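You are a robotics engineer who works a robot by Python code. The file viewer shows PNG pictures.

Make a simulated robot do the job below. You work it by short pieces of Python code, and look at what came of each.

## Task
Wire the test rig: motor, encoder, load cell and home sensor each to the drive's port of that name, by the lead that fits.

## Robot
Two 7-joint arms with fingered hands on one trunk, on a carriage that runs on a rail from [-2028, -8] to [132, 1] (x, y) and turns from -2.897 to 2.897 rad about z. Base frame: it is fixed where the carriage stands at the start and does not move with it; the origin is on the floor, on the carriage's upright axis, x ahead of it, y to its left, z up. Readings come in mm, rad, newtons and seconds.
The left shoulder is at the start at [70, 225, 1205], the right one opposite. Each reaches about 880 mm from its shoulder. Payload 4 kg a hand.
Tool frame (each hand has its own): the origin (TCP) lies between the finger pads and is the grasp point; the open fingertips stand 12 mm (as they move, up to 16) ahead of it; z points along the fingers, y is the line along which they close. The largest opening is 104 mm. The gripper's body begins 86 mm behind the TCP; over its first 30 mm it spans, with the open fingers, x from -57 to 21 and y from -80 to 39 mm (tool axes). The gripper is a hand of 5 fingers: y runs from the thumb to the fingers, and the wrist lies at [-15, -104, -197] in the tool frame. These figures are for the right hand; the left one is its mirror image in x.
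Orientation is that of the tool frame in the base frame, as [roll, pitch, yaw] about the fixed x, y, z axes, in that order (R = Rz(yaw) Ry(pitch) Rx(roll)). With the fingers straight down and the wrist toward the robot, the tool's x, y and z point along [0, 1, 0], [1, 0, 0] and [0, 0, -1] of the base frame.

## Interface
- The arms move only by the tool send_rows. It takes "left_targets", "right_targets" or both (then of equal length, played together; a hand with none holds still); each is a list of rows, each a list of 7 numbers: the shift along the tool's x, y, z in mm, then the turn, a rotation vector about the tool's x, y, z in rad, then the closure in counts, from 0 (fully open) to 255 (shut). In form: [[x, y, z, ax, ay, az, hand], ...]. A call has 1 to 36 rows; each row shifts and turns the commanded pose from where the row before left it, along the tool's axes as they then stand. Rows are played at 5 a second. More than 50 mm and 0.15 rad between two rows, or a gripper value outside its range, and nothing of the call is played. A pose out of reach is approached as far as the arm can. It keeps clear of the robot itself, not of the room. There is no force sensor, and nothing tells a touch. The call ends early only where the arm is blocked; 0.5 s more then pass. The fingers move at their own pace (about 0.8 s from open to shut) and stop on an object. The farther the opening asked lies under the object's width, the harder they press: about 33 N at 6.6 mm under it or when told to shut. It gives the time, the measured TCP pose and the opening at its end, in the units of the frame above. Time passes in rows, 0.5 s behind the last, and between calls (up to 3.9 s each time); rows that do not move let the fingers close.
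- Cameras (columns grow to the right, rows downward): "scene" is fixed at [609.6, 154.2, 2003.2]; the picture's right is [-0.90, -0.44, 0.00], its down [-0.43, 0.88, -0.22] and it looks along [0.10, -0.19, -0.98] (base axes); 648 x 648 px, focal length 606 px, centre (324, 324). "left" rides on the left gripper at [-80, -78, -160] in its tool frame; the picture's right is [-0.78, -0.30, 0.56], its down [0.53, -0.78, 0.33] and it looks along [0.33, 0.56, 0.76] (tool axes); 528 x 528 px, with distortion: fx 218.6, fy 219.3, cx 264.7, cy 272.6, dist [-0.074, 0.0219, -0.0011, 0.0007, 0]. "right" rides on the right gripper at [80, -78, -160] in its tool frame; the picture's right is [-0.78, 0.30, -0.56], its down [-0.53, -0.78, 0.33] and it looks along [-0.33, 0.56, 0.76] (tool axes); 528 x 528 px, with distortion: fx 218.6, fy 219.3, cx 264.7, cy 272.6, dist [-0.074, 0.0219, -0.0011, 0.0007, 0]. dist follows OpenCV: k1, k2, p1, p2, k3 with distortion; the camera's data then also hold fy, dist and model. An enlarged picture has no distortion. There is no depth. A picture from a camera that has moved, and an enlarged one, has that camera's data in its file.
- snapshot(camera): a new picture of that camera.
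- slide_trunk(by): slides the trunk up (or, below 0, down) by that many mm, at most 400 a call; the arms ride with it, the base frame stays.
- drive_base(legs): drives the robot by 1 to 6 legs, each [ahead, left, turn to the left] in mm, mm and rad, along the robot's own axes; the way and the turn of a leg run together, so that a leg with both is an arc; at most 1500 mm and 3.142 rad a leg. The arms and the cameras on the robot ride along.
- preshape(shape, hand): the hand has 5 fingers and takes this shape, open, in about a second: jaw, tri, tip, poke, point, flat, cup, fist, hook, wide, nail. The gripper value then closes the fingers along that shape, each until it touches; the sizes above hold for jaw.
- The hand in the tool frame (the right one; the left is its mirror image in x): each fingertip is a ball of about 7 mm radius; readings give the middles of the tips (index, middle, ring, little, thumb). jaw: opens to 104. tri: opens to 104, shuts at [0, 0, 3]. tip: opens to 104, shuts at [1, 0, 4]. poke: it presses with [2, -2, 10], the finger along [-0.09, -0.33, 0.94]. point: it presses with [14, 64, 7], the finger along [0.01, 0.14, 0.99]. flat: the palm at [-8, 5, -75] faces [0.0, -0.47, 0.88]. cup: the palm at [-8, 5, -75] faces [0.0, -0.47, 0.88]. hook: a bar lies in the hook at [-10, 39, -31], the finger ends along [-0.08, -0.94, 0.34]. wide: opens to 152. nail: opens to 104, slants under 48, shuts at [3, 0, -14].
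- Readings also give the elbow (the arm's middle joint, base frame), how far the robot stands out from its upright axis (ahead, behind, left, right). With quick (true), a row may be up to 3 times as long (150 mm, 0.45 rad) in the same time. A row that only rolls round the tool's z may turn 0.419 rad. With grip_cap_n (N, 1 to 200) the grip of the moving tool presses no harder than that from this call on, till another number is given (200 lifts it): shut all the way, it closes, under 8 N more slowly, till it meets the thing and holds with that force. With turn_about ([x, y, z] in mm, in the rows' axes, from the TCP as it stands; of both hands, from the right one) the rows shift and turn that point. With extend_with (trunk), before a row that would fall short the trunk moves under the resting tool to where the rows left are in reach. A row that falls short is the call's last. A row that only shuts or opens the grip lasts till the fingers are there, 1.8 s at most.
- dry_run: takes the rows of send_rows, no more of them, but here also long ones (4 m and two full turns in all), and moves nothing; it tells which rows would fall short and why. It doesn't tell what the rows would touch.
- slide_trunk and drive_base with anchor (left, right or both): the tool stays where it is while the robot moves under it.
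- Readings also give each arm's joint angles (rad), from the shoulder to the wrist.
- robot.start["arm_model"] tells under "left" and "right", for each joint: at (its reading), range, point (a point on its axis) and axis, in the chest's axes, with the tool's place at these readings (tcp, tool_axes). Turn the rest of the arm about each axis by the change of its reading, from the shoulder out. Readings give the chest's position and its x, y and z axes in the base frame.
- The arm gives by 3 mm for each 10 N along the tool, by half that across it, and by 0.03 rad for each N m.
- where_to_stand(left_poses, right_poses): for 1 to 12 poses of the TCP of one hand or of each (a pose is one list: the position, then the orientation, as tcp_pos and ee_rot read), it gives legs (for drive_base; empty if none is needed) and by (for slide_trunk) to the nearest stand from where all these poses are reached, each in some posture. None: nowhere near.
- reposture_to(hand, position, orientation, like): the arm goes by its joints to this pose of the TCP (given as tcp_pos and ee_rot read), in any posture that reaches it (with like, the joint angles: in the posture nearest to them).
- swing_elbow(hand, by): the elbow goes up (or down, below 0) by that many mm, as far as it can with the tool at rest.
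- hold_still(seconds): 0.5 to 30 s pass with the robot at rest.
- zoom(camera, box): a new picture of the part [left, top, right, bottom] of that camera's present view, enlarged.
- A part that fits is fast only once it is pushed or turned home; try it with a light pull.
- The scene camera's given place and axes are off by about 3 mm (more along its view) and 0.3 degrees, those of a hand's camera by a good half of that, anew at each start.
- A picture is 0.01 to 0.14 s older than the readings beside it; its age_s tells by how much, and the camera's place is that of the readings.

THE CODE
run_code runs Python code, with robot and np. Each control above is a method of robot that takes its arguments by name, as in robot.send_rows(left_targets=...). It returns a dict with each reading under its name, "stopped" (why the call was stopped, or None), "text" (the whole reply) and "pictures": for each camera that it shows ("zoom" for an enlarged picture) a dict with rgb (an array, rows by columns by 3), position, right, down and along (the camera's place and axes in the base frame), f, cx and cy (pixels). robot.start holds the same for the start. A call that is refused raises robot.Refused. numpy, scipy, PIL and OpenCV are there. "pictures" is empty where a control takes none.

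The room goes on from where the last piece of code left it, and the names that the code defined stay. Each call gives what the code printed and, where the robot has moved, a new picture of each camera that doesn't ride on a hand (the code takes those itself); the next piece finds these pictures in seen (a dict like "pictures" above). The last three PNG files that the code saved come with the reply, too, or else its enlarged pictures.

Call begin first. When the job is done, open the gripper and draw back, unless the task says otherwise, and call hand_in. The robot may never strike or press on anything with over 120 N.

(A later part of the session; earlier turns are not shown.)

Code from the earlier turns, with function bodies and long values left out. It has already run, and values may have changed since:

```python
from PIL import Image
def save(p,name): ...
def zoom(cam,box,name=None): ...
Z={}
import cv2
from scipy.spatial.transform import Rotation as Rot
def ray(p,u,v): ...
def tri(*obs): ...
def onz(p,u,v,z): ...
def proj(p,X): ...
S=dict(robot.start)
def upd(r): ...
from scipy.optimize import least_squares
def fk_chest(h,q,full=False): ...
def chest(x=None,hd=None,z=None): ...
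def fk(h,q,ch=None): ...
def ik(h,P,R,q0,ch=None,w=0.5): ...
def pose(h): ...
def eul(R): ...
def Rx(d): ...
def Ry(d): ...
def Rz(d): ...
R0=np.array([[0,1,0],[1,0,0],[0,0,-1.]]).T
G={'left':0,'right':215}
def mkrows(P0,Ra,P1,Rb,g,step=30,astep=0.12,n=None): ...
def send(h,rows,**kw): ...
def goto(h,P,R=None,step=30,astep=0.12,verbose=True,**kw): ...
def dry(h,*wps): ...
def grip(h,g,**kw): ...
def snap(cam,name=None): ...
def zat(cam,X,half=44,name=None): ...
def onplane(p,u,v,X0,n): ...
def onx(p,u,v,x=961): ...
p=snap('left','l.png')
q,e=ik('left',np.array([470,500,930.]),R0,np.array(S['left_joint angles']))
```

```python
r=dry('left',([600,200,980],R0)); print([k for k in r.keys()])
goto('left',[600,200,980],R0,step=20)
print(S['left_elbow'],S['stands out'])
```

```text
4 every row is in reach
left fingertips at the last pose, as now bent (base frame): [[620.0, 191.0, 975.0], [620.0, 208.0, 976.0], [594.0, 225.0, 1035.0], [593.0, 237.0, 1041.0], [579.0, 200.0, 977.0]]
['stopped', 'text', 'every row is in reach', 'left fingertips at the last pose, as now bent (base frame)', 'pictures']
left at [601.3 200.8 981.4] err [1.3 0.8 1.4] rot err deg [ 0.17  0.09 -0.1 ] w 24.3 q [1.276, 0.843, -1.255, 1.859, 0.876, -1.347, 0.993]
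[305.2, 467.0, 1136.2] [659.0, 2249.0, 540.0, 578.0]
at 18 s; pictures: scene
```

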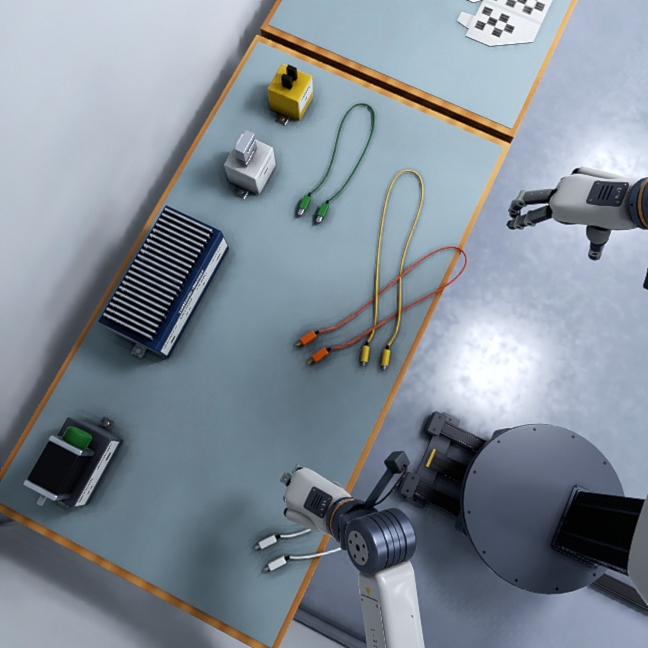

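```python
from scipy.spatial.transform import Slerp
def simpath(h,wps,q0=None,ch=None,P0=None):
    q=np.array(S[h+'_joint angles'] if q0 is None else q0,float)
    P0,Ra=pose(h) if P0 is None else P0
    out=[];worst=0
    for P,R in wps:
        P=np.array(P,float);rv=Rot.from_matrix(Ra.T@R).as_rotvec()
        n=int(max(1,np.linalg.norm(P-P0)/60,np.linalg.norm(rv)/0.25))+1
        for i in range(1,n+1):
            q,e=ik(h,P0+(P-P0)*i/n,Ra@Rot.from_rotvec(rv*i/n).as_matrix(),q,ch);worst=max(worst,e)
            pts=fk(h,q,ch)[2];out.append(np.r_[pts[3],pts[5]])
        P0,Ra=P,R
    out=np.array(out)
    return dict(err=round(worst,1),elb_ymax=round(out[:,1].max()),elb_zmin=round(out[:,2].min()),wr_ymax=round(out[:,4].max()),elb=out[-1,:3],q=q)
def go(h,P,R=None,**kw):
    R=pose(h)[1] if R is None else R
    s=simpath(h,[(P,R)])
    if s['err']>3 or s['elb_ymax']>505 or s['wr_ymax']>510 or s['elb_zmin']<960:
        raise Exception('unsafe/unreachable %s'%s)
    r=goto(h,P,R,**kw)
    if kw.get('verbose',True): print('   elbow',S[h+'_elbow'],'pred',s['elb'])
    if r.get('stopped'): raise Exception('stopped')
    return r
LM={'d_enc':[961,85.5,886],'d_m1':[961,30.5,886],'d_m2':[961,20.5,886],'d_home':[961,-35,886],'d_lc':[961,-95,886],'m_enc':[961,327,886],'m_m1':[961,398,886],'m_m2':[961,388,886],'lc':[961,-298,886],'home':[961,-479,886]}
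LM={k:np.array(v,float) for k,v in LM.items()}
def blob(p,X,rad=14):
    # centroid of the dark port (with its rim) nearest the projection of X
    uv=proj(p,X);H,W=p['rgb'].shape[:2]
    if not(12<uv[0]<W-12 and 12<uv[1]<H-12): return None
    sc=p['f']/np.linalg.norm(X-p['position']);r=int(rad*sc*1.4)+4
    x0,y0=max(0,int(uv[0])-r),max(0,int(uv[1])-r)
    g=p['rgb'][y0:int(uv[1])+r,x0:int(uv[0])+r].astype(float).mean(2)
    hi=np.percentile(g,75);m=(g<hi*0.45).astype(np.uint8)
    n,lab,st,cen=cv2.connectedComponentsWithStats(m)
    best=None
    for i in range(1,n):
        x,y,w,h,a=st[i]
        if x==0 or y==0 or x+w==g.shape[1] or y+h==g.shape[0] or a<max(8,2*sc*sc): continue
        if a/(w*h)<0.33: continue
        d=np.linalg.norm(cen[i]+[x0,y0]-uv)
        if d<4.5*sc and(best is None or d<best[0]): best=(d,cen[i]+[x0,y0],a)
    return None if best is None else best[1]
OBS=[]
def calview(cam,targets=None):
    T=targets or [([961,55,886],['d_enc','d_m1','d_m2']),([961,-65,886],['d_home','d_lc']),([961,360,886],['m_enc','m_m1','m_m2']),(LM['lc'],['lc']),(LM['home'],['home'])]
    p=snap(cam);got=[]
    for X,names in T:
        X=np.array(X,float)
        if (X-p['position'])@p['along']<0.45*np.linalg.norm(X-p['position']): continue
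        u,v=proj(p,X);W=p['rgb'].shape[0]
        if not(10<u<W-10 and 10<v<W-10): continue
        z=zat(cam,X,44 if cam!='scene' else 54)
        for n in names:
            b=blob(z,LM[n])
            if b is not None: OBS.append((z,n,b));got.append((n,np.round(b-proj(z,LM[n]),1).tolist()))
    print(cam,got)
r=upd(robot.drive_base(legs=[[120,0,0]]));print(S['robot x, y, heading'],S['chest position'],S['stands out'])
calview('left');calview('right')
save(snap('left'),'l.png')
```

```text
[118.9, 0.1, 0.001] [118.3, 1.9, 1200.5] [658.0, 2368.0, 541.0, 578.0]
left [('d_enc', [-4.0, 3.6]), ('d_m1', [-1.9, 1.8]), ('d_m2', [-1.4, 1.4]), ('d_home', [-1.2, 0.4]), ('d_lc', [1.9, -2.6])]
right [('d_enc', [5.7, 1.4]), ('d_m1', [6.6, 1.8]), ('d_m2', [6.6, 1.8]), ('d_home', [6.4, 1.4]), ('d_lc', [6.9, 1.6]), ('lc', [4.0, -1.6])]
at 20 s; pictures: scene, l.png
```

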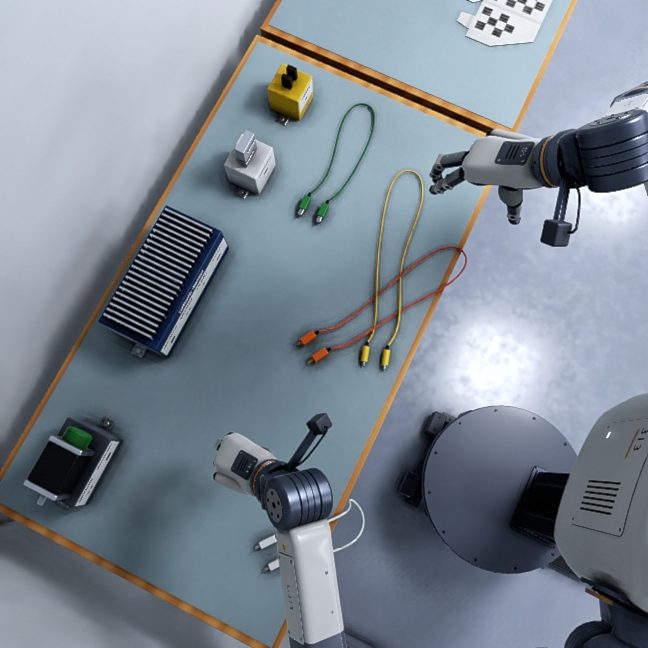

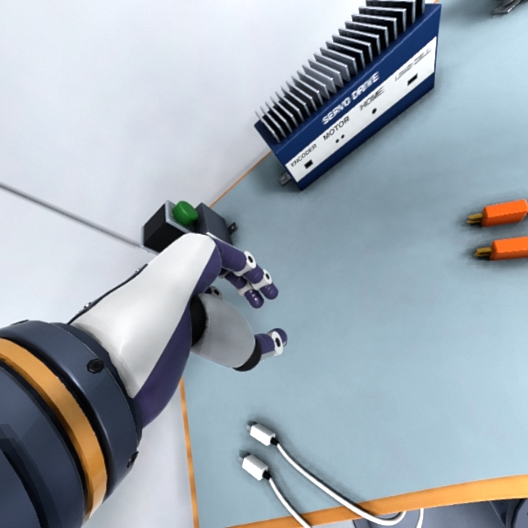

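```python
for P,R in [([780,250,960],Rz(20)@R0),([800,230,950],Rz(60)@R0),([800,130,950],Rz(85)@R0),([790,50,1000],Rz(40)@Ry(-20)@R0),([800,0,960],Rz(-20)@Ry(-25)@R0),([760,120,980],Rz(-50)@Ry(-10)@R0),([700,200,1050],Ry(-10)@R0)]:
    try: go('left',P,R)
    except Exception as e:
        print(e)
        if 'stopped' in str(e): break
        continue
    calview('left')
```

```text
left at [781.8 250.5 959. ] err [ 1.8  0.5 -1. ] rot err deg [-0.18 -0.16  0.01] w 24.3 q [1.26, 0.75, -1.251, 1.597, 0.757, -1.408, 1.168]
   elbow [441.9, 443.0, 1126.5] pred [ 441.16  444.06 1129.61]
left [('d_enc', [-4.0, 6.7]), ('d_m1', [1.7, 4.9]), ('m_enc', [-8.2, 7.7]), ('m_m1', [-6.7, 7.3]), ('m_m2', [-6.1, 7.1])]
left at [798.7 228.6 949.9] err [-1.3 -1.4 -0.1] rot err deg [0.04 0.24 0.06] w 24.3 q [1.283, 0.45, -1.246, 1.285, 0.625, -1.812, 1.709]
   elbow [493.4, 355.5, 1118.3] pred [ 493.51  356.32 1119.31]
left []
left at [800.1 131.7 950.5] err [0.1 1.7 0.5] rot err deg [ 0.08 -0.18  0.21] w 24.3 q [1.335, 0.051, -1.215, 0.82, 0.595, -2.002, 2.051]
   elbow [522.8, 223.0, 1129.6] pred [ 523.2   224.11 1134.61]
left []
left at [790.3  50.6 998.7] err [ 0.3  0.6 -1.3] rot err deg [ 0.14  0.01 -0.17] w 24.3 q [1.403, 0.127, -1.492, 1.356, 0.426, -1.871, 1.747]
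   elbow [526.3, 246.0, 1148.2] pred [ 525.19  248.85 1151.5 ]
left [('d_enc', [-10.2, 3.9]), ('d_m1', [-7.7, 3.4]), ('d_m2', [-7.0, 3.3]), ('d_home', [-5.5, 2.5]), ('m_enc', [-5.6, 0.7])]
left at [798.4   0.7 958.9] err [-1.6  0.7 -1.1] rot err deg [-0.27  0.08  0.07] w 24.3 q [1.382, 0.464, -1.632, 1.621, 0.36, -0.852, 1.311]
   elbow [497.0, 357.8, 1141.7] pred [ 497.6   359.17 1142.84]
left [('d_home', [-6.3, 4.5]), ('d_lc', [-3.9, 1.6]), ('lc', [-6.8, 2.1]), ('home', [-9.0, 2.3])]
left at [762.7 118.2 981.6] err [ 2.7 -1.8  1.6] rot err deg [-0.11  0.13 -0.06] w 24.3 q [1.691, 0.747, -1.864, 1.56, 1.784, -0.548, -0.159]
   elbow [451.5, 438.8, 1220.5] pred [ 447.52  448.69 1192.74]
left [('d_home', [-5.2, -4.2]), ('d_lc', [-4.8, -5.2]), ('m_enc', [-6.9, 1.9]), ('m_m1', [-5.9, 0.8]), ('m_m2', [-5.4, -0.3]), ('lc', [-6.8, -1.2])]
left at [ 697.6  200.2 1052.2] err [-2.4  0.2  2.2] rot err deg [ 0.   -0.4   0.07] w 24.3 q [1.936, 0.929, -1.941, 2.075, 0.906, -1.11, 1.365]
   elbow [394.3, 486.6, 1276.3] pred [ 398.19  489.03 1249.53]
left [('d_enc', [-5.1, 1.8]), ('d_m1', [-3.9, 0.8]), ('d_m2', [-3.7, 0.5]), ('d_home', [-3.9, 0.3]), ('d_lc', [-2.5, -1.1]), ('m_m1', [-1.8, 1.9]), ('m_m2', [-1.5, 1.6])]
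at 31 s; pictures: scene, 129_zoom.png, 131_zoom.png, 133_zoom.png
```

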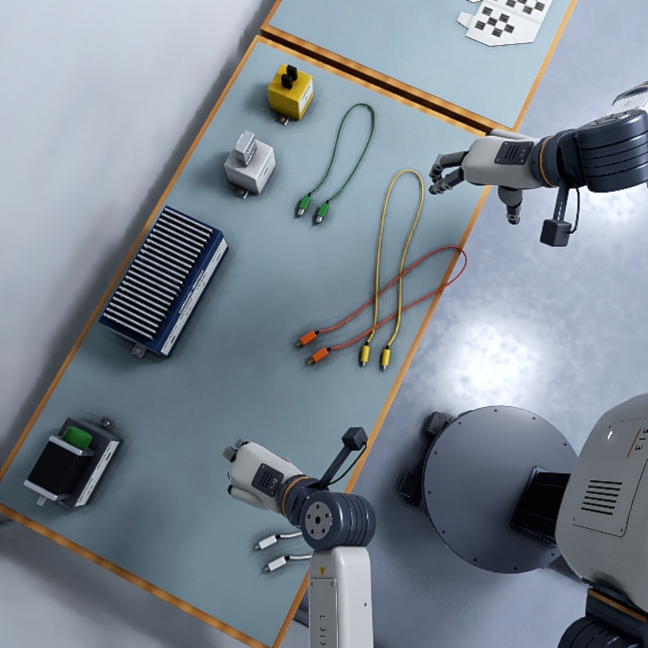

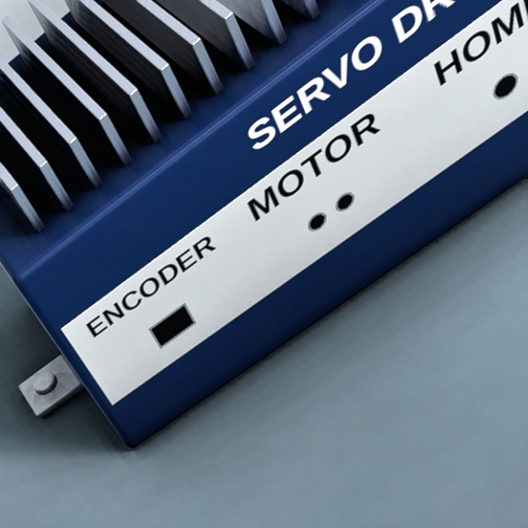

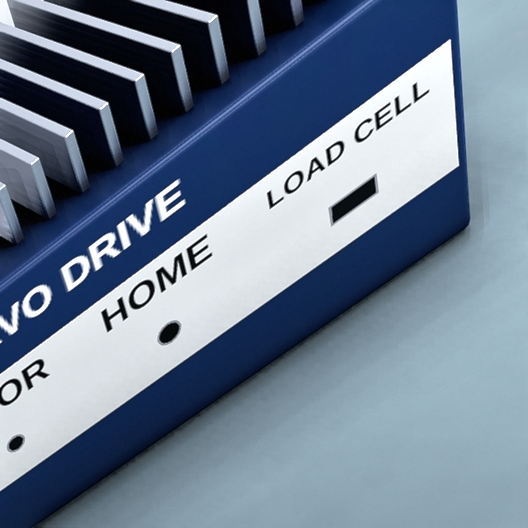

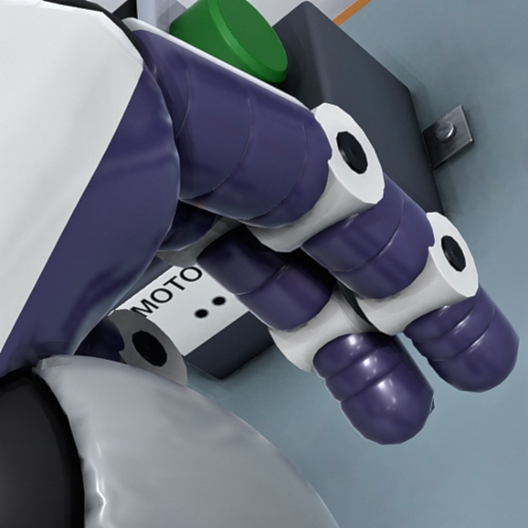

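```python
go('left',[620,200,1080],R0)
for P,R in [([700,-330,1000],R0),([780,-400,960],Rz(-20)@R0),([800,-250,970],Rz(-45)@Ry(-15)@R0),([780,-100,980],Rz(0)@Ry(-20)@R0),([790,-150,960],Rz(40)@Ry(-20)@R0),([720,-480,960],Rz(-30)@Ry(-10)@R0),([760,-330,930],Rz(-20)@R0)]:
    try: go('right',P,R)
    except Exception as e:
        print(e)
        if 'stopped' in str(e): break
        continue
    calview('right')
Z['g3']=zat('right',[850,-280,855],44,'a.png')
save(snap('right'),'r.png')
```

```text
left at [ 620.5  199.7 1080.4] err [ 0.5 -0.3  0.4] rot err deg [0.23 0.32 0.07] w 24.3 q [2.068, 0.991, -1.892, 2.201, 1.236, -1.271, 1.278]
   elbow [371.1, 498.5, 1296.8] pred [ 370.98  500.59 1294.81]
right at [ 699.3 -330.1  999.3] err [-0.7 -0.1 -0.7] rot err deg [-0.   -0.03 -0.1 ] w 26.8 q [1.077, 1.129, -1.002, 1.869, 1.002, -1.232, 0.702]
   elbow [335.3, -525.3, 1147.5] pred [ 336.87 -522.77 1131.76]
right [('d_m1', [3.3, -1.3]), ('d_m2', [4.0, -0.8]), ('d_home', [4.8, -1.2]), ('d_lc', [7.7, 0.1]), ('lc', [7.4, -3.7])]
right at [ 780.8 -400.2  960.4] err [ 0.8 -0.2  0.4] rot err deg [0.2  0.39 0.19] w 26.8 q [1.103, 0.953, -1.011, 1.471, 0.838, -1.25, 0.812]
   elbow [381.3, -492.7, 1120.0] pred [ 378.56 -492.42 1127.2 ]
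right [('lc', [-9.3, -8.1]), ('home', [0.9, -3.8])]
right at [ 798.9 -248.9  968. ] err [-1.1  1.1 -2. ] rot err deg [-0.24 -0.56 -0.2 ] w 26.8 q [1.155, 0.546, -1.173, 1.536, 0.278, -1.745, 1.518]
   elbow [465.4, -385.1, 1089.5] pred [ 465.27 -385.41 1089.44]
right []
right at [ 781.2 -100.2  980.5] err [ 1.2 -0.2  0.5] rot err deg [-0.    0.26  0.13] w 26.8 q [1.148, 0.574, -1.248, 1.78, 0.339, -1.288, 1.187]
   elbow [462.1, -394.6, 1089.4] pred [ 460.56 -393.71 1091.09]
right [('d_enc', [12.6, 0.2]), ('d_m1', [14.2, 1.7]), ('d_home', [14.7, 1.2])]
right at [ 788.8 -149.9  960.5] err [-1.2  0.1  0.5] rot err deg [-0.18  0.04 -0.28] w 26.8 q [1.279, 0.841, -1.426, 1.574, 1.323, -0.506, 0.065]
   elbow [420.5, -465.7, 1138.8] pred [ 416.33 -460.41 1115.54]
right [('d_enc', [3.6, -7.3]), ('d_m1', [5.0, -6.0]), ('d_m2', [5.4, -5.9]), ('d_home', [7.0, -5.4]), ('m_enc', [1.6, -5.2]), ('m_m1', [1.8, -3.7]), ('m_m2', [2.0, -3.4]), ('lc', [10.3, -6.5])]
right at [ 722.6 -481.1  959.7] err [ 2.6 -1.1 -0.3] rot err deg [ 0.36 -0.41  0.16] w 26.8 q [1.155, 1.278, -1.269, 1.735, 0.689, -1.077, 1.19]
   elbow [295.0, -545.0, 1160.1] pred [ 297.59 -544.8  1161.26]
right [('lc', [-7.7, -10.9]), ('home', [0.7, -6.3])]
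right at [ 759.4 -329.5  928.6] err [-0.6  0.5 -1.4] rot err deg [-0.4   0.24  0.19] w 26.8 q [1.216, 0.942, -1.311, 1.63, 0.792, -1.236, 1.11]
   elbow [393.7, -490.4, 1136.9] pred [ 391.57 -488.59 1133.88]
right [('lc', [12.1, -1.3]), ('home', [12.5, -0.5])]
at 46 s; pictures: scene, a.png, r.png
```

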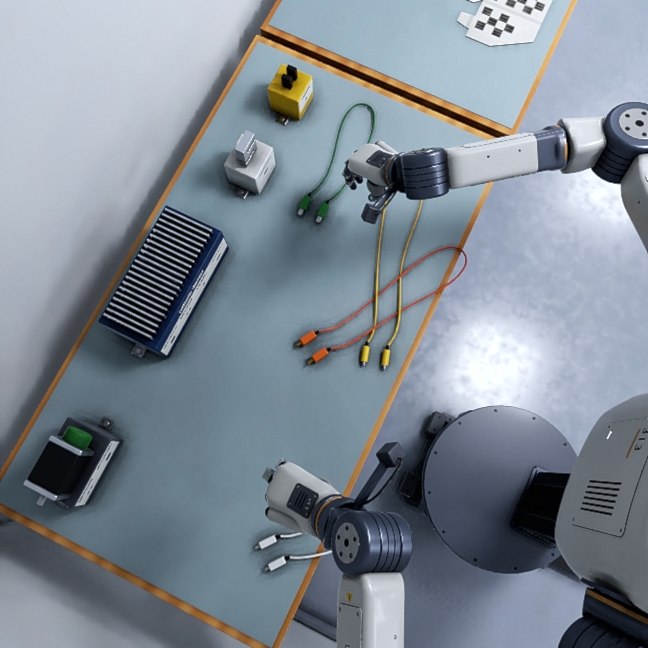

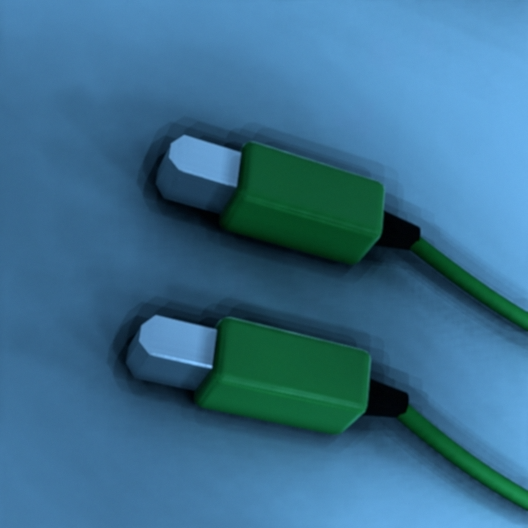

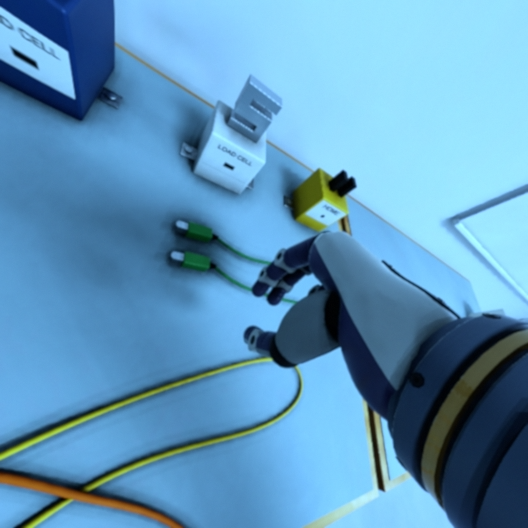

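```python
calview('scene')
for k,names in [('d1',['d_enc','d_m1','d_m2']),('d2',['d_home','d_lc']),('m1',['m_enc','m_m1','m_m2']),('m2',['m_enc','m_m1','m_m2']),('d3',['d_enc','d_m1','d_m2'])]:
    for n in names:
        b=blob(Z[k],LM[n])
        if b is not None: OBS.append((Z[k],n,b))
for k,n,uv in [('drv','d_enc',(302,517)),('drv','d_m1',(348,433)),('drv','d_m2',(356,418)),('drv','d_home',(401,336)),('drv','d_lc',(449,249)),('e','lc',(285,501)),('e','home',(459,187)),('d','m_enc',(490,282)),('d','m_m1',(392,460)),('d','m_m2',(406,434))]:
    Z[k]['cam']='scene';b=blob(Z[k],onx(Z[k],*uv,x=960.5));print(n,b,uv)
    if not any(o[0]['cam']=='scene' and o[1]==n for o in OBS): OBS.append((Z[k],n,np.array(uv,float) if b is None else b))
CAL={c:np.zeros(6) for c in('left','right','scene')}
def cor(p,d):
    C=np.array([p['right'],p['down'],p['along']]).T
    q=dict(p);C2=C@Rot.from_rotvec(d[3:]/1000).as_matrix()
    q['position']=np.array(p['position'])+C@d[:3];q['right'],q['down'],q['along']=C2.T
    return q
def C_(p): return cor(p,CAL[p['cam']])
def BA(sp=0.3,sr=1.0):
    names=list(LM);cams=list(CAL)
    keyf=lambda p:(p['cam'],)+tuple(np.round(p['position'],1))
    views=sorted({keyf(o[0]) for o in OBS if o[0]['cam']!='scene'})
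    x0=np.r_[np.concatenate([CAL[c] for c in cams]),np.concatenate([LM[n] for n in names]),np.zeros(6*len(views))]
    n0=18+3*len(names)
    def f(x,raw=False):
        res=[]
        for p,n,b in OBS:
            i=cams.index(p['cam']);d=x[6*i:6*i+6].copy()
            if p['cam']!='scene': j=views.index(keyf(p));d=d+x[n0+6*j:n0+6*j+6]
            k=names.index(n);res.append((proj(cor(p,d),x[18+3*k:21+3*k])-b)/0.5)
        if raw: return np.array(res)*0.5
        pr=[x[0:3]/2,x[3:6]/3,x[6:9]/2,x[9:12]/3,x[12:15]/4,x[15:18]/5,(x[n0:].reshape(-1,6)/[sp,sp,sp,sr,sr,sr]).ravel()]
        return np.r_[np.ravel(res),np.concatenate(pr)]
    s=least_squares(f,x0,loss='soft_l1',f_scale=2,max_nfev=25)
    cov=np.linalg.inv(s.jac.T@s.jac);sd=np.sqrt(np.diag(cov))
    for i,c in enumerate(cams): CAL[c]=s.x[6*i:6*i+6];print(c,CAL[c],sd[6*i:6*i+6])
    for k,n in enumerate(names): LM[n]=s.x[18+3*k:21+3*k];print(n,LM[n],sd[18+3*k:21+3*k])
    r=f(s.x,True);print('rms px',np.sqrt((r**2).mean()),'max',np.abs(r).max(),'n',len(OBS))
    print('view corr rms',np.sqrt((s.x[n0:].reshape(-1,6)**2).mean(0)))
    return r
r=BA()
print([(o[0]['cam'],o[1],np.round(e,1).tolist()) for o,e in zip(OBS,r) if np.abs(e).max()>1.2])
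save(snap('left'),'l.png')
```

```text
scene [('d_m1', [5.5, -6.0]), ('d_m2', [5.3, -5.9]), ('d_home', [4.8, -5.5]), ('home', [-1.0, -0.2])]
d_enc None (302, 517)
d_m1 [347.33 432.  ] (348, 433)
d_m2 [355.67 417.  ] (356, 418)
d_home [400.38 336.14] (401, 336)
d_lc None (449, 249)
lc None (285, 501)
home [458. 187.] (459, 187)
m_enc None (490, 282)
m_m1 [391.59 460.2 ] (392, 460)
m_m2 [406.05 434.  ] (406, 434)
left [ 1.31 -0.24  0.28  3.45  1.82  0.12] [0.57 0.51 0.56 1.07 1.02 0.82]
right [-2.33 -0.26 -0.52  0.15 -1.5   0.6 ] [0.71 0.57 0.57 1.24 1.12 0.92]
scene [ 0.2   0.48  2.05 -1.26  0.97 -0.19] [3.01 2.38 1.29 1.98 2.61 1.14]
d_enc [956.2   84.51 889.97] [0.47 0.46 0.79]
d_m1 [956.43  29.57 889.84] [0.46 0.46 0.78]
d_m2 [956.49  19.58 889.83] [0.46 0.46 0.78]
d_home [956.65 -35.38 889.84] [0.46 0.46 0.77]
d_lc [956.71 -95.42 889.87] [0.48 0.47 0.78]
m_enc [956.16 322.53 889.73] [0.65 0.49 0.89]
m_m1 [955.84 391.53 889.72] [0.7  0.54 0.92]
m_m2 [955.88 381.54 889.69] [0.69 0.53 0.91]
lc [ 957.23 -295.23  890.02] [0.59 0.48 0.84]
home [ 957.14 -473.97  890.33] [0.8  0.73 0.96]
rms px 0.24799735111063465 max 1.4083809323515197 n 84
view corr rms [0.27 0.19 0.4  1.25 1.45 0.57]
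[('left', 'm_enc', [-0.5, 1.4])]
at 46 s; pictures: l.png
```

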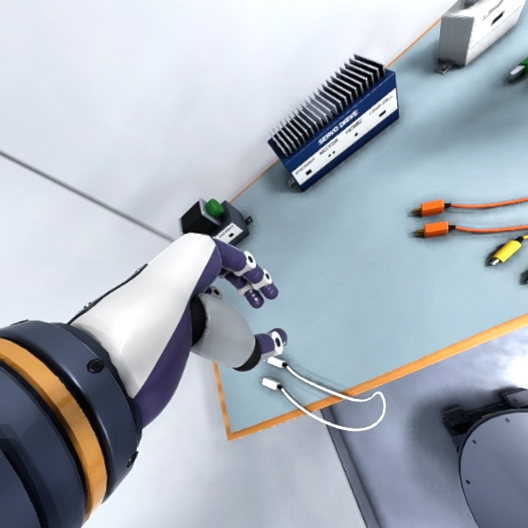

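```python
for k in 'a b c d e drv'.split(): Z[k]['cam']='scene'
for k in 'f l1 l2 l3'.split(): Z[k]['cam']='left'
for k in 'r1 r2 r3'.split(): Z[k]['cam']='right'
def T2(*obs): return tri(*[(C_(p),u,v) for p,u,v in obs])
print('drive foot',*T2((Z['drv'],284,577),(Z['f'],141,476),(Z['r2'],62,237),(Z['d1'],163,492)))
print('drive foot',*T2((Z['drv'],483,222),(Z['f'],456,237),(Z['r2'],384,490),(Z['d2'],482,209)))
print('g1 boot',*T2((Z['b'],323,283),(Z['l2'],293,195),(Z['r3'],171,327),(Z['g3'],418,239)))
print('g2 boot',*T2((Z['b'],431,326),(Z['l2'],380,235),(Z['r3'],152,373),(Z['g3'],406,405)))
print('or1 boot',*T2((Z['a'],184,144),(Z['l1'],163,117),(Z['r1'],311,191),(Z['o1'],403,144)))
print('y1 boot',*T2((Z['a'],444,197),(Z['l1'],348,231),(Z['r1'],241,366)))
print('y1 tip',*T2((Z['a'],422,332),(Z['l1'],259,310),(Z['r1'],109,323)))
print('w boot',*T2((Z['c'],240,270),(Z['w2'],396,193)))
print('w boot',*T2((Z['c'],294,396),(Z['w2'],359,363),(Z['w1'],326,395)))
# plug frame: origin at centre of the body's front face, X toward tip, Y wide axis, Z thin axis
DIM={'green':dict(L=30,W=18,H=14,tl=13,tw=12,th=8),'orange':dict(L=30,W=22,H=14,tl=13,tw=14,th=4),'white':dict(L=30,W=18,H=12,tl=10,tw=12,th=4.5),'yellow':dict(L=30,W=14,H=14,tl=10,tw=5,th=5)}
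def boxpts(d,rr=1.2):
    L,W,H=d['L'],d['W'],d['H'];P=[]
    dirs=np.array([[1,0,0],[0,1,0],[0,0,1],[.707,.707,0],[.707,0,.707],[0,.707,.707],[.577,.577,.577]])
    if d.get('round'):
        return np.array([[x,W/2*np.cos(a),W/2*np.sin(a)] for x in(0,-L) for a in np.linspace(0,2*np.pi,32,endpoint=False)])
    for sx in(-1,1):
        for sy in(-1,1):
            for sz in(-1,1):
                s=np.array([sx,sy,sz]);P+=list(np.array([-L/2,0,0])+s*(np.array([L,W,H])/2-rr)+s*dirs*rr)
    return np.array(P)
def projN(p,X):
    X=np.array(X,float)-np.array(p['position']);z=X@p['along']
    return np.c_[p['cx']+p['f']*(X@p['right'])/z,p['cy']+p['f']*(X@p['down'])/z]
def overlay(p,items,name=None,scale=1,crop=None):
    q=C_(p);im=np.ascontiguousarray(p['rgb']).copy()
    if scale!=1: im=cv2.resize(im,None,fx=scale,fy=scale,interpolation=cv2.INTER_CUBIC)
    def ln(a,b,c):
        u=((projN(q,[a,b])+0.5)*scale-0.5)*16
        cv2.line(im,tuple(int(v) for v in u[0]),tuple(int(v) for v in u[1]),c,1,cv2.LINE_AA,4)
    def box(O,R,x0,x1,w,h,c):
        V={(i,j,k):O+R@[(x0,x1)[i],(j-.5)*w,(k-.5)*h] for i in(0,1) for j in(0,1) for k in(0,1)}
        for a in V:
            for b in V:
                if a<b and sum(x!=y for x,y in zip(a,b))==1: ln(V[a],V[b],c)
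    for O,R,d in items:
        box(O,R,-d['L'],0,d['W'],d['H'],(255,0,255));box(O,R,0,d['tl'],d['tw'],d['th'],(255,0,0));ln(O+R@[-d['L']-10,0,0],O+R@[d['tl'],0,0],(255,255,0))
    if crop is not None: im=im[crop[1]:crop[3],crop[0]:crop[2]]
    if name: Image.fromarray(im).save(name)
    return im
def PR(hd,pitch=0,roll=0): return Rz(hd)@Ry(-pitch)@Rx(roll)
def mask(p,col):
    im=p['rgb'].astype(float)
    if p['cam']=='right': im=im*np.array([1.75,1.12,0.9])
    R,Gc,B=im[...,0],im[...,1],im[...,2]
    if col=='green': return (Gc-np.maximum(R,B))/(Gc+12)
    if col=='orange': return (R-np.maximum(Gc*1.45,B))/(R+12)*1.5
    if col=='yellow': return (np.minimum(R,Gc)-B)/(Gc+12)
def contour_pts(p,col,seed,thr=0.14):
    m=(cv2.GaussianBlur(mask(p,col),(0,0),0.7)>thr).astype(np.uint8)
    m=cv2.morphologyEx(m,cv2.MORPH_CLOSE,np.ones((5,5),np.uint8))
    n,lab=cv2.connectedComponents(m);l=lab[int(seed[1]),int(seed[0])]
    if l==0: return None
    cs,_=cv2.findContours((lab==l).astype(np.uint8),cv2.RETR_EXTERNAL,cv2.CHAIN_APPROX_NONE)
    return max(cs,key=len)[:,0,:].astype(float)
from scipy.spatial import ConvexHull
def hull_sd(uv,pts):
    eq=ConvexHull(uv).equations;return (pts@eq[:,:2].T+eq[:,2]).max(1)
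def fit_sil(views,col,x0,free_dim=False,prior=None):
    d=dict(DIM[col]);data=[]
    for p in views:
        q=C_(p);c=projN(q,[np.array(x0[:3])+PR(*x0[3:6])@[-d['L']/2,0,0]])[0]
        pts=contour_pts(p,col,c)
        if pts is None: print('no seed');continue
        pts=pts[np.linspace(0,len(pts)-1,150).astype(int)]
        data.append((q,pts,q['f']/((np.array(x0[:3])-q['position'])@q['along'])))
    def f(x):
        dd=dict(d)
        if free_dim: dd['L'],dd['W'],dd['H']=x[6:9]
        V=x[:3]+boxpts(dd)@PR(*x[3:6]).T
        r=np.concatenate([(hull_sd(projN(q,V),pts)+0.5)/sc for q,pts,sc in data])
        return r if prior is None else np.r_[r,(x[:6]-np.array(x0[:6]))*prior]
    x=np.r_[x0,[d['L'],d['W'],d['H']]] if free_dim else np.array(x0,float)
    for fs in(3,0.8,0.2): s=least_squares(f,x,loss='cauchy',f_scale=fs);x=s.x
    print('fit',x,'med res',np.median(np.abs(s.fun)).round(2));return x
xa=fit_sil([Z['g3'],Z['b'],Z['l2'],Z['r3']],'green',[866,-264,858,90,0,90],True)
xb=fit_sil([Z['g3'],Z['b'],Z['l2'],Z['r3']],'green',[826,-266,858,90,0,90],True)
xc=fit_sil([Z['a'],Z['o1'],Z['l1'],Z['r1']],'orange',[741,-19,861,62,0,90],True)
overlay(Z['g3'],[(x[:3],PR(*x[3:6]),DIM['green']) for x in(xa,xb)],'a.png')
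overlay(Z['l2'],[(x[:3],PR(*x[3:6]),DIM['green']) for x in(xa,xb)],'b.png')
overlay(Z['o1'],[(x[:3],PR(*x[3:6]),DIM['orange']) for x in(xc,)],'c.png');0
```

```text
drive foot [959.66 118.93 849.16] [0.73 2.05 0.09 1.52]
drive foot [ 958.2  -128.56  851.3 ] [0.12 2.13 1.38 1.38]
g1 boot [ 865.66 -304.3   856.4 ] [0.52 1.44 1.16 2.4 ]
g2 boot [ 825.34 -306.18  856.65] [0.72 1.48 1.14 2.3 ]
or1 boot [720.34 -53.27 862.27] [0.51 1.74 0.48 0.97]
y1 boot [629.81 -77.92 855.04] [0.67 1.12 0.79]
y1 tip [616.53 -30.64 855.03] [0.9  1.27 0.55]
w boot [617.47 311.29 857.  ] [0.14 0.14]
w boot [586.81 336.3  855.8 ] [0.66 0.23 0.45]
fit [ 863.17 -264.76  857.47   92.45   -0.67  128.09   31.02   19.54    3.6 ] med res 0.3
fit [ 823.42 -266.57  857.52   92.69    0.04  128.11   31.42   19.62    3.85] med res 0.32
fit [741.06 -20.05 860.7   60.42  -0.25  90.25  30.13  21.14  13.91] med res 0.28
at 46 s; pictures: a.png, b.png, c.png
```

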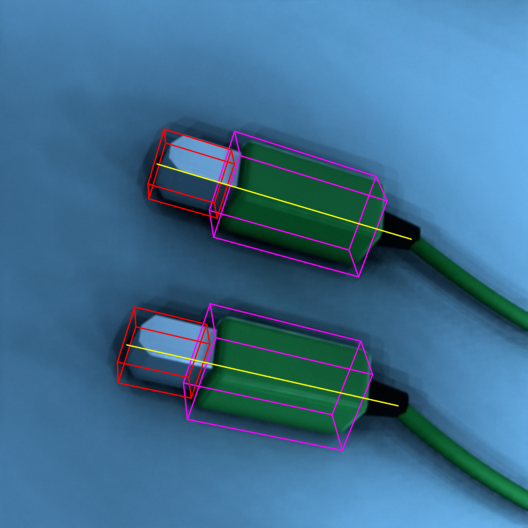

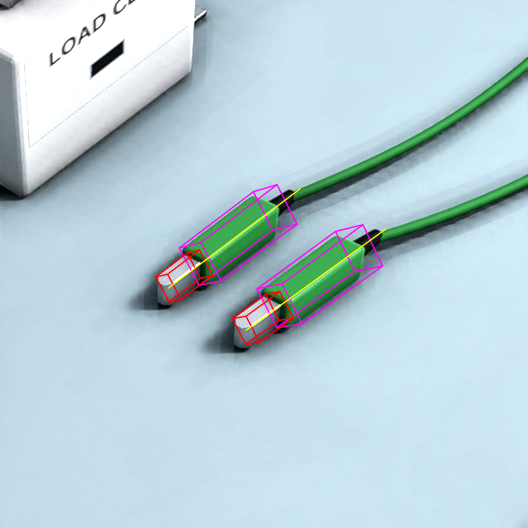

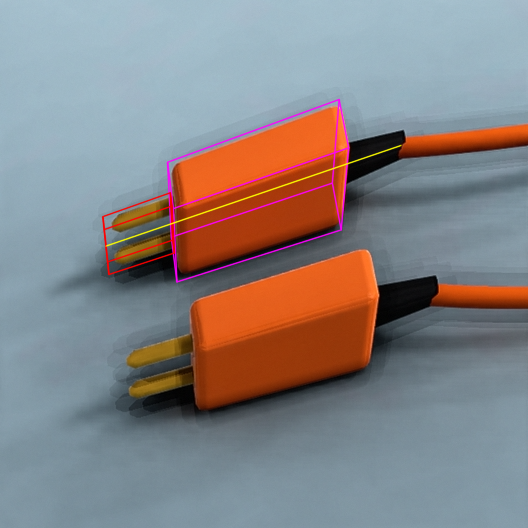

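```python
pr=np.array([0,0,0,0,3,3])
DIM['green'].update(W=15,H=13)
xa=fit_sil([Z['g3'],Z['b'],Z['l2'],Z['r3']],'green',[863.2,-265,857.5,92.4,0,90],True,pr)
xb=fit_sil([Z['g3'],Z['b'],Z['l2'],Z['r3']],'green',[823.4,-266.6,857.5,92.6,0,90],True,pr)
DIM['green'].update(L=30,W=round(xa[7],1),H=round(xa[8],1))
_m=mask
def mask(p,col):
    if col!='white': return _m(p,col)
    im=p['rgb'].astype(float);Rr=im[...,0];bg=np.median(Rr)
    return (Rr-bg)/(np.percentile(Rr,99.5)-bg)*0.5
xw=fit_sil([Z['c'],Z['w2']],'white',[645,339,857.5,43,0,90],True,pr)
xw2=fit_sil([Z['c'],Z['w1']],'white',[615,364,857.5,43,0,90],True,pr)
DIM['white'].update(W=round(xw[7],1),H=round(xw[8],1))
overlay(Z['g3'],[(x[:3],PR(*x[3:6]),DIM['green']) for x in(xa,xb)],'a.png')
overlay(Z['l2'],[(x[:3],PR(*x[3:6]),DIM['green']) for x in(xa,xb)],'b.png')
overlay(Z['w2'],[(x[:3],PR(*x[3:6]),DIM['white']) for x in(xw,xw2)],'c.png');0
```

```text
fit [ 863.11 -265.41  857.6    92.96    0.     90.01   29.28   15.07   13.96] med res 0.28
fit [ 823.5  -267.73  857.45   92.84    0.01   90.01   28.86   14.93   14.22] med res 0.29
fit [642.93 341.48 864.21  51.15   0.01  90.01  31.06   2.4   12.04] med res 0.07
fit [610.91 367.26 855.05  51.48   0.02  95.33  27.91  19.53  11.97] med res 0.15
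at 46 s; pictures: a.png, b.png, c.png
```

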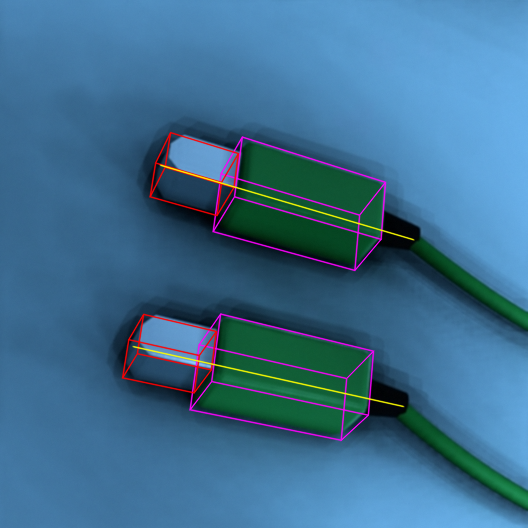

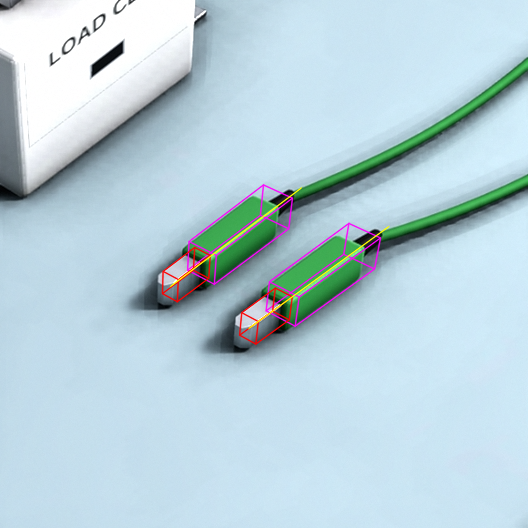

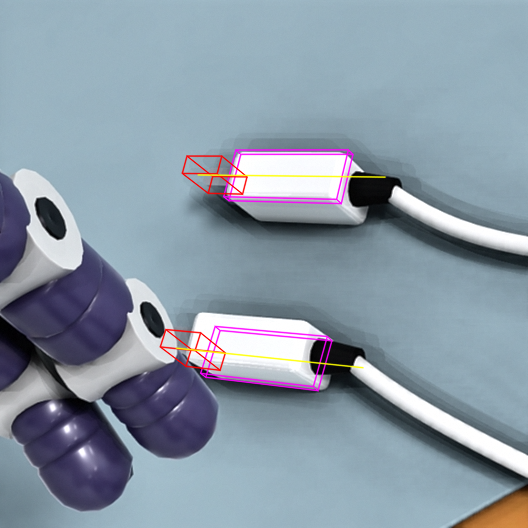

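```python
DIM['green'].update(L=29.3,W=15,H=14,tl=12.5);DIM['white'].update(W=16,H=12);DIM['orange'].update(W=21.5,tl=12.5)
CMD={h:pose(h) for h in('left','right')}
def sync(h=None):
    for k in([h] if h else('left','right')): CMD[k]=pose(k)
def path(h,wps,step=30,astep=0.12,verbose=True,check=True,**kw):
    P0,Ra=CMD[h];rows=[];W=[]
    for w in wps:
        P=np.array(w[0],float);R=Ra if w[1] is None else w[1]
        rows+=mkrows(P0,Ra,P,R,G[h],w[2] if len(w)>2 else step,astep);P0,Ra=P,R;W.append((P,R))
    if check:
        s=simpath(h,W)
        if s['err']>3 or s['elb_ymax']>505 or s['wr_ymax']>510 or s['elb_zmin']<960: raise Exception('unsafe/unreachable %s'%s)
    r=send(h,rows,**kw);CMD[h]=(P0,Ra);P1,R1=pose(h)
    if verbose: print(h,'at',P1,'err',P1-P0,'rot',np.degrees(Rot.from_matrix(R1@Ra.T).as_rotvec()),'w',S[h+'_width'],'elb',np.round(S[h+'_elbow']),'j6',S[h+'_joint angles'][5])
    if r.get('stopped'): sync(h);raise Exception('stopped '+r['text'][:300])
    return r
def mv(h,P,R=None,**kw): return path(h,[(P,R)],**kw)
def trim(h,k=0.7,**kw):
    P,R=CMD[h];P1,R1=pose(h);rv=Rot.from_matrix(R1@R.T).as_rotvec()
    CMD[h]=(P+k*(P1-P),Rot.from_rotvec(k*rv).as_matrix()@R)
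    return mv(h,P,R,check=False,**kw)
def RI(h,phi,pitch=0,roll=0):
    # index side toward the plug's tip, plug heading phi
    B=np.diag([1,-1,-1.]) if h=='right' else np.diag([-1,1,-1.])
    return Rz(phi)@Ry(-pitch)@Rx(roll)@B
def RN(h,phi,pitch=0,roll=0):
    B=np.diag([1,-1,-1.]) if h=='left' else np.diag([-1,1,-1.])
    return Rz(phi)@Ry(-pitch)@Rx(roll)@B
grip('right',140)
Rg=RI('right',92.8)
mv('right',[823,-282,920],Rg)
for d in [(0,0,-10),(5,0,-10),(0,0,-10),(0,5,-10),(0,0,-10),(0,0,-20),(1,0,-20),(2,0,-20),(3,0,-20),(2,0,-20),(1,0,-20)]:
    mv('right',np.array([823,-282,920])+d,Rg)
print(S['right_fingertips'],S['chest position'])
```

```text
right width 46.6 [[8.3, 31.4, 4.2], [-9.1, 30.3, 3.0], [-25.1, -6.7, -54.5], [-36.7, -8.2, -62.3], [0.2, -30.3, 2.7]]
right at [ 822.9 -281.2  921.7] err [-0.1  0.8  1.7] rot [ 0.22  0.1  -0.15] w 46.7 elb [ 431. -448. 1128.] j6 -0.991
right at [ 824.2 -282.6  910.1] err [ 1.2 -0.6  0.1] rot [ 0.17  0.04 -0.1 ] w 46.7 elb [ 435. -446. 1123.] j6 -0.972
right at [ 828.6 -282.1  909.4] err [ 0.6 -0.1 -0.6] rot [ 0.17  0.04 -0.1 ] w 46.7 elb [ 436. -442. 1121.] j6 -0.97
right at [ 824.  -281.5  910.3] err [1.  0.5 0.3] rot [ 0.18 -0.08 -0.1 ] w 46.7 elb [ 435. -448. 1126.] j6 -0.962
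right at [ 823.2 -277.8  909.6] err [ 0.2 -0.8 -0.4] rot [ 0.17  0.04 -0.1 ] w 46.7 elb [ 437. -443. 1130.] j6 -0.967
right at [ 822.9 -281.5  910.6] err [-0.1  0.5  0.6] rot [ 0.17  0.04 -0.1 ] w 46.7 elb [ 433. -450. 1129.] j6 -0.963
right at [ 824.4 -281.9  900. ] err [1.4 0.1 0. ] rot [ 0.17  0.04 -0.1 ] w 46.7 elb [ 432. -445. 1125.] j6 -0.948
right at [ 825.  -281.4  900.2] err [1.  0.6 0.2] rot [ 0.17  0.04 -0.1 ] w 46.7 elb [ 435. -447. 1124.] j6 -0.948
right at [ 826.3 -281.9  900.6] err [1.3 0.1 0.6] rot [ 0.17  0.04 -0.1 ] w 46.7 elb [ 438. -444. 1121.] j6 -0.946
right at [ 826.3 -281.8  900.8] err [0.3 0.2 0.8] rot [ 0.17  0.04 -0.1 ] w 46.7 elb [ 438. -444. 1121.] j6 -0.946
right at [ 826.3 -281.6  900.8] err [1.3 0.4 0.8] rot [ 0.17  0.04 -0.1 ] w 46.7 elb [ 438. -444. 1121.] j6 -0.946
right at [ 825.2 -281.5  900.6] err [1.2 0.5 0.6] rot [ 0.17  0.04 -0.1 ] w 46.7 elb [ 436. -445. 1119.] j6 -0.948
[[8.3, 31.4, 4.2], [-9.1, 30.3, 3.0], [-25.1, -6.7, -54.5], [-36.7, -8.2, -62.3], [0.2, -30.3, 2.7]] [119.0, 1.1, 1206.5]
at 54 s; pictures: scene
```

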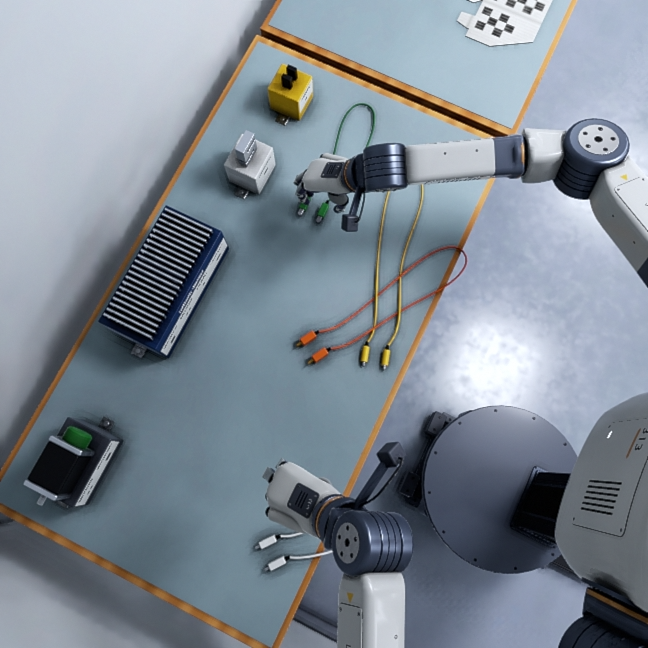

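```python
TZ=850.0
def tipover(h,ctr,R,side,W,H,h0=9.5,rise=None,lat=None,gap=4.5,extra=7):
    # side 'f': fingers push toward the thumb; 't': thumb pushes toward the fingers. H: present width, W: present height
    ft=np.array(S[h+'_fingertips']);b=(ft[0]+ft[1])/2 if side=='f' else ft[4]
    d=-R[:,1] if side=='f' else R[:,1];d=d*[1,1,0];d/=np.linalg.norm(d)
    c=np.array([ctr[0],ctr[1],TZ]);up=np.array([0,0,1.])
    rise=8 if rise is None else rise;lat=15.5 if lat is None else lat
    s0=-(H/2+7)
    T=lambda s,z:c+d*s+up*z-R@b
    path(h,[(T(s0-gap,45),R)]);trim(h)
    path(h,[(T(s0-gap,h0),R,6)])
    path(h,[(T(s0-1.3,h0),R,2),(T(s0-1.3+lat,h0+rise),R,1.5),(T(s0-1.3+lat+extra,h0+rise),R,2),(T(s0-1.3+lat+extra,45),R,8)])
tipover('right',[824.2,-282.4],Rg,'f',15,14)
Z['t']=zat('right',[830,-278,857],44,'a.png')
```

```text
right at [ 811.8 -283.8  898.8] err [-0.05 -1.2   0.2 ] rot [ 0.17  0.04 -0.1 ] w 46.8 elb [ 426. -453. 1121.] j6 -0.955
right at [ 811.7 -281.9  899. ] err [-0.15  0.7   0.4 ] rot [ 0.17  0.04 -0.1 ] w 46.8 elb [ 426. -453. 1121.] j6 -0.955
right at [ 813.  -281.9  866.4] err [1.15 0.7  3.3 ] rot [ 0.3  -0.19 -0.21] w 46.8 elb [ 427. -448. 1109.] j6 -0.892
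right at [ 786.  -282.6  899.2] err [-0.18  1.26  0.6 ] rot [ 0.23  0.04 -0.21] w 47.3 elb [ 411. -469. 1123.] j6 -0.972
at 61 s; pictures: scene, a.png
```

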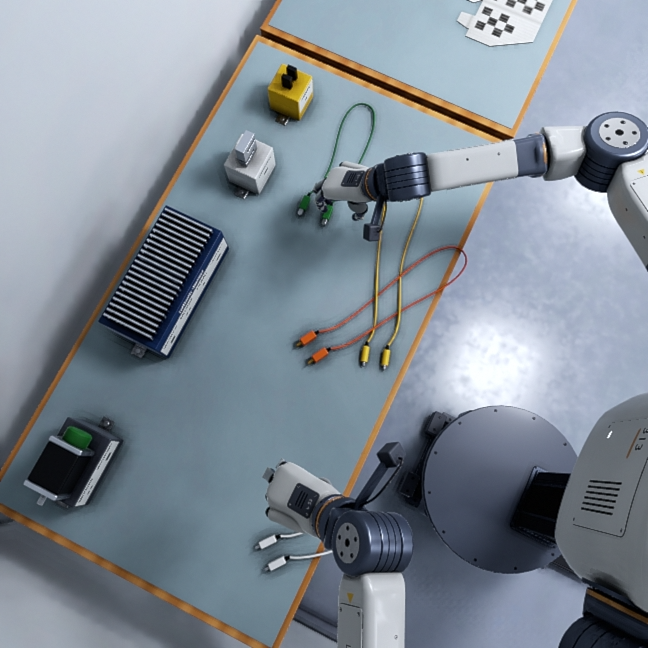

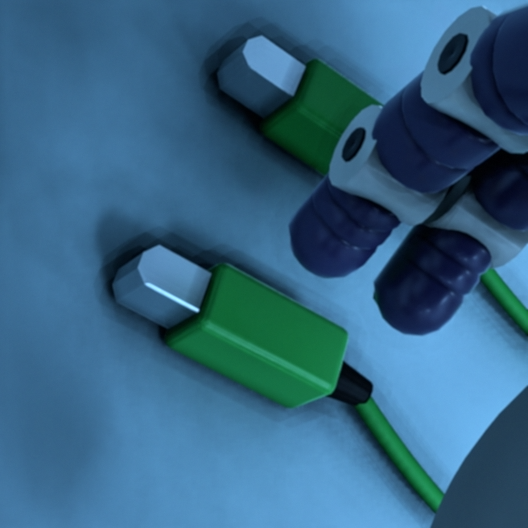

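```python
zs=zat('scene',[830,-278,857],54)
x=fit_sil([Z['t'],zs],'green',[811,-268,857.5,93,0,90],False,pr)
mv('right',[800,-215,899],Rg)
mv('right',[800,-215,872],Rg,step=6)
r=upd(robot.hold_still(seconds=1));print(S['right_tcp_pos'],S['chest position'])
for z in [869,866,864,862,860.5]:
    mv('right',[800,-215,z],Rg);print(S['right_fingertips'][:2],S['right_fingertips'][4],S['chest position'])
overlay(Z['t'],[(x[:3],PR(*x[3:6]),DIM['green'])],'a.png')
Z['t2']=zat('right',pose('right')[0],44,'b.png')
```

```text
fit [ 811.45 -265.6   859.04   96.56    0.01   89.99] med res 0.14
right at [ 800.5 -214.4  899.5] err [0.5 0.6 0.5] rot [ 0.22  0.1  -0.21] w 47.3 elb [ 442. -429. 1112.] j6 -1.052
right at [ 799.5 -213.8  872.6] err [-0.5  1.2  0.6] rot [ 0.22  0.1  -0.21] w 47.3 elb [ 442. -428. 1107.] j6 -0.995
[799.4, -213.7, 872.5] [119.9, 2.1, 1204.9]
right at [ 799.8 -214.3  869.5] err [-0.2  0.7  0.5] rot [ 0.22  0.1  -0.21] w 47.3 elb [ 443. -428. 1101.] j6 -0.99
[[8.3, 31.4, 4.2], [-8.6, 31.5, 4.8]] [0.2, -30.3, 2.7] [120.0, 2.1, 1204.9]
right at [ 799.8 -214.4  866.8] err [-0.2  0.6  0.8] rot [ 0.22  0.1  -0.21] w 47.3 elb [ 442. -424. 1104.] j6 -0.984
[[8.3, 31.4, 4.2], [-8.6, 31.5, 4.8]] [0.2, -30.3, 2.7] [120.0, 2.1, 1204.9]
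right at [ 800.1 -214.8  864.7] err [0.1 0.2 0.7] rot [ 0.22  0.1  -0.21] w 47.3 elb [ 442. -426. 1100.] j6 -0.981
[[8.3, 31.4, 4.2], [-8.6, 31.5, 4.8]] [0.2, -30.3, 2.7] [119.9, 2.1, 1204.9]
right at [ 800.  -214.9  861.4] err [ 0.   0.1 -0.6] rot [ 0.22  0.1  -0.21] w 47.3 elb [ 440. -424. 1102.] j6 -0.976
[[8.3, 31.4, 4.2], [-8.6, 31.5, 4.8]] [0.2, -30.3, 2.7] [119.9, 2.1, 1204.9]
right at [ 800.2 -214.9  860.9] err [0.2 0.1 0.4] rot [ 0.23  0.04 -0.21] w 47.3 elb [ 440. -424. 1102.] j6 -0.974
[[8.3, 31.4, 4.2], [-8.6, 31.5, 4.8]] [0.2, -30.3, 2.7] [119.8, 2.1, 1205.0]
at 67 s; pictures: scene, a.png, b.png
```

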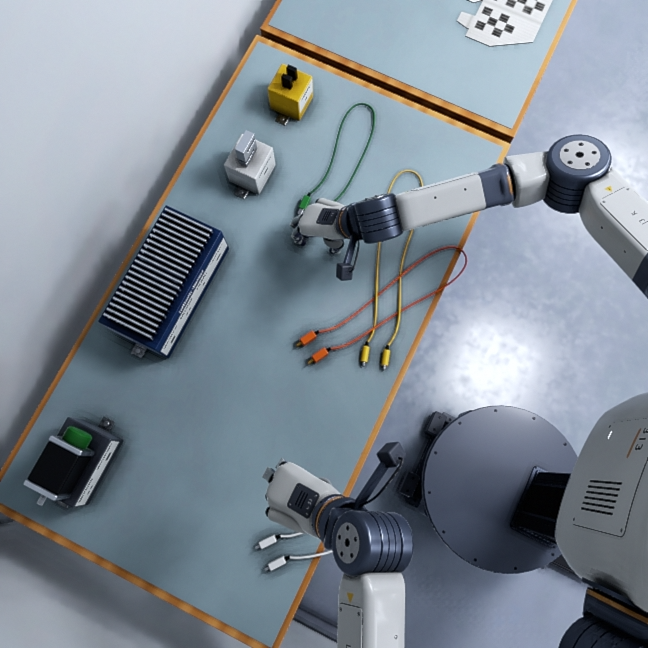

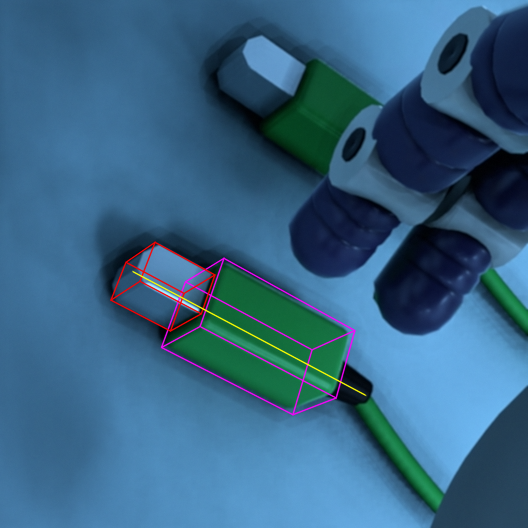

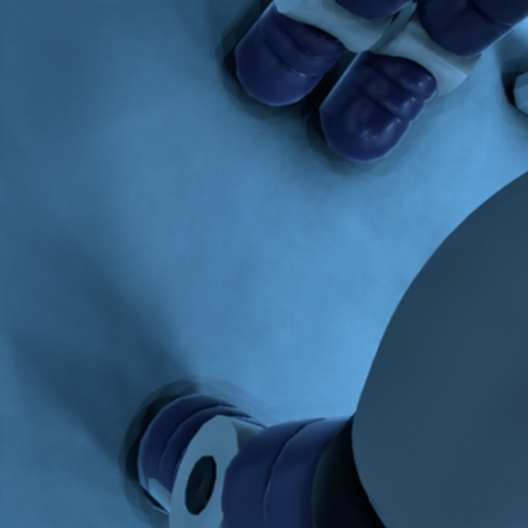

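```python
for z in [859.5,858.5,857.5,856.5]:
    mv('right',[800,-215,z],Rg);print(S['right_fingertips'][:2],S['right_fingertips'][4],S['chest position'])
    if S['right_tcp_pos'][2]-z>2.2: break
mv('right',[800,-215,895],Rg,step=8);print(S['right_fingertips'])
save(snap('right'),'r.png')
```

```text
right at [ 801.6 -213.4  863. ] err [1.6 1.6 3.5] rot [ 0.23 -0.08 -0.21] w 47.3 elb [ 443. -426. 1100.] j6 -0.972
[[8.3, 31.4, 4.2], [-9.1, 30.4, 3.9]] [0.2, -30.3, 2.7] [119.7, 2.1, 1205.0]
right at [ 799.4 -214.6  896.3] err [-0.6  0.4  1.3] rot [ 0.23  0.04 -0.21] w 47.3 elb [ 443. -432. 1113.] j6 -1.042
[[8.3, 31.4, 4.2], [-8.2, 31.3, 4.5], [-25.1, -6.7, -54.5], [-36.7, -8.2, -62.3], [0.2, -30.3, 2.7]]
at 69 s; pictures: scene, r.png
```

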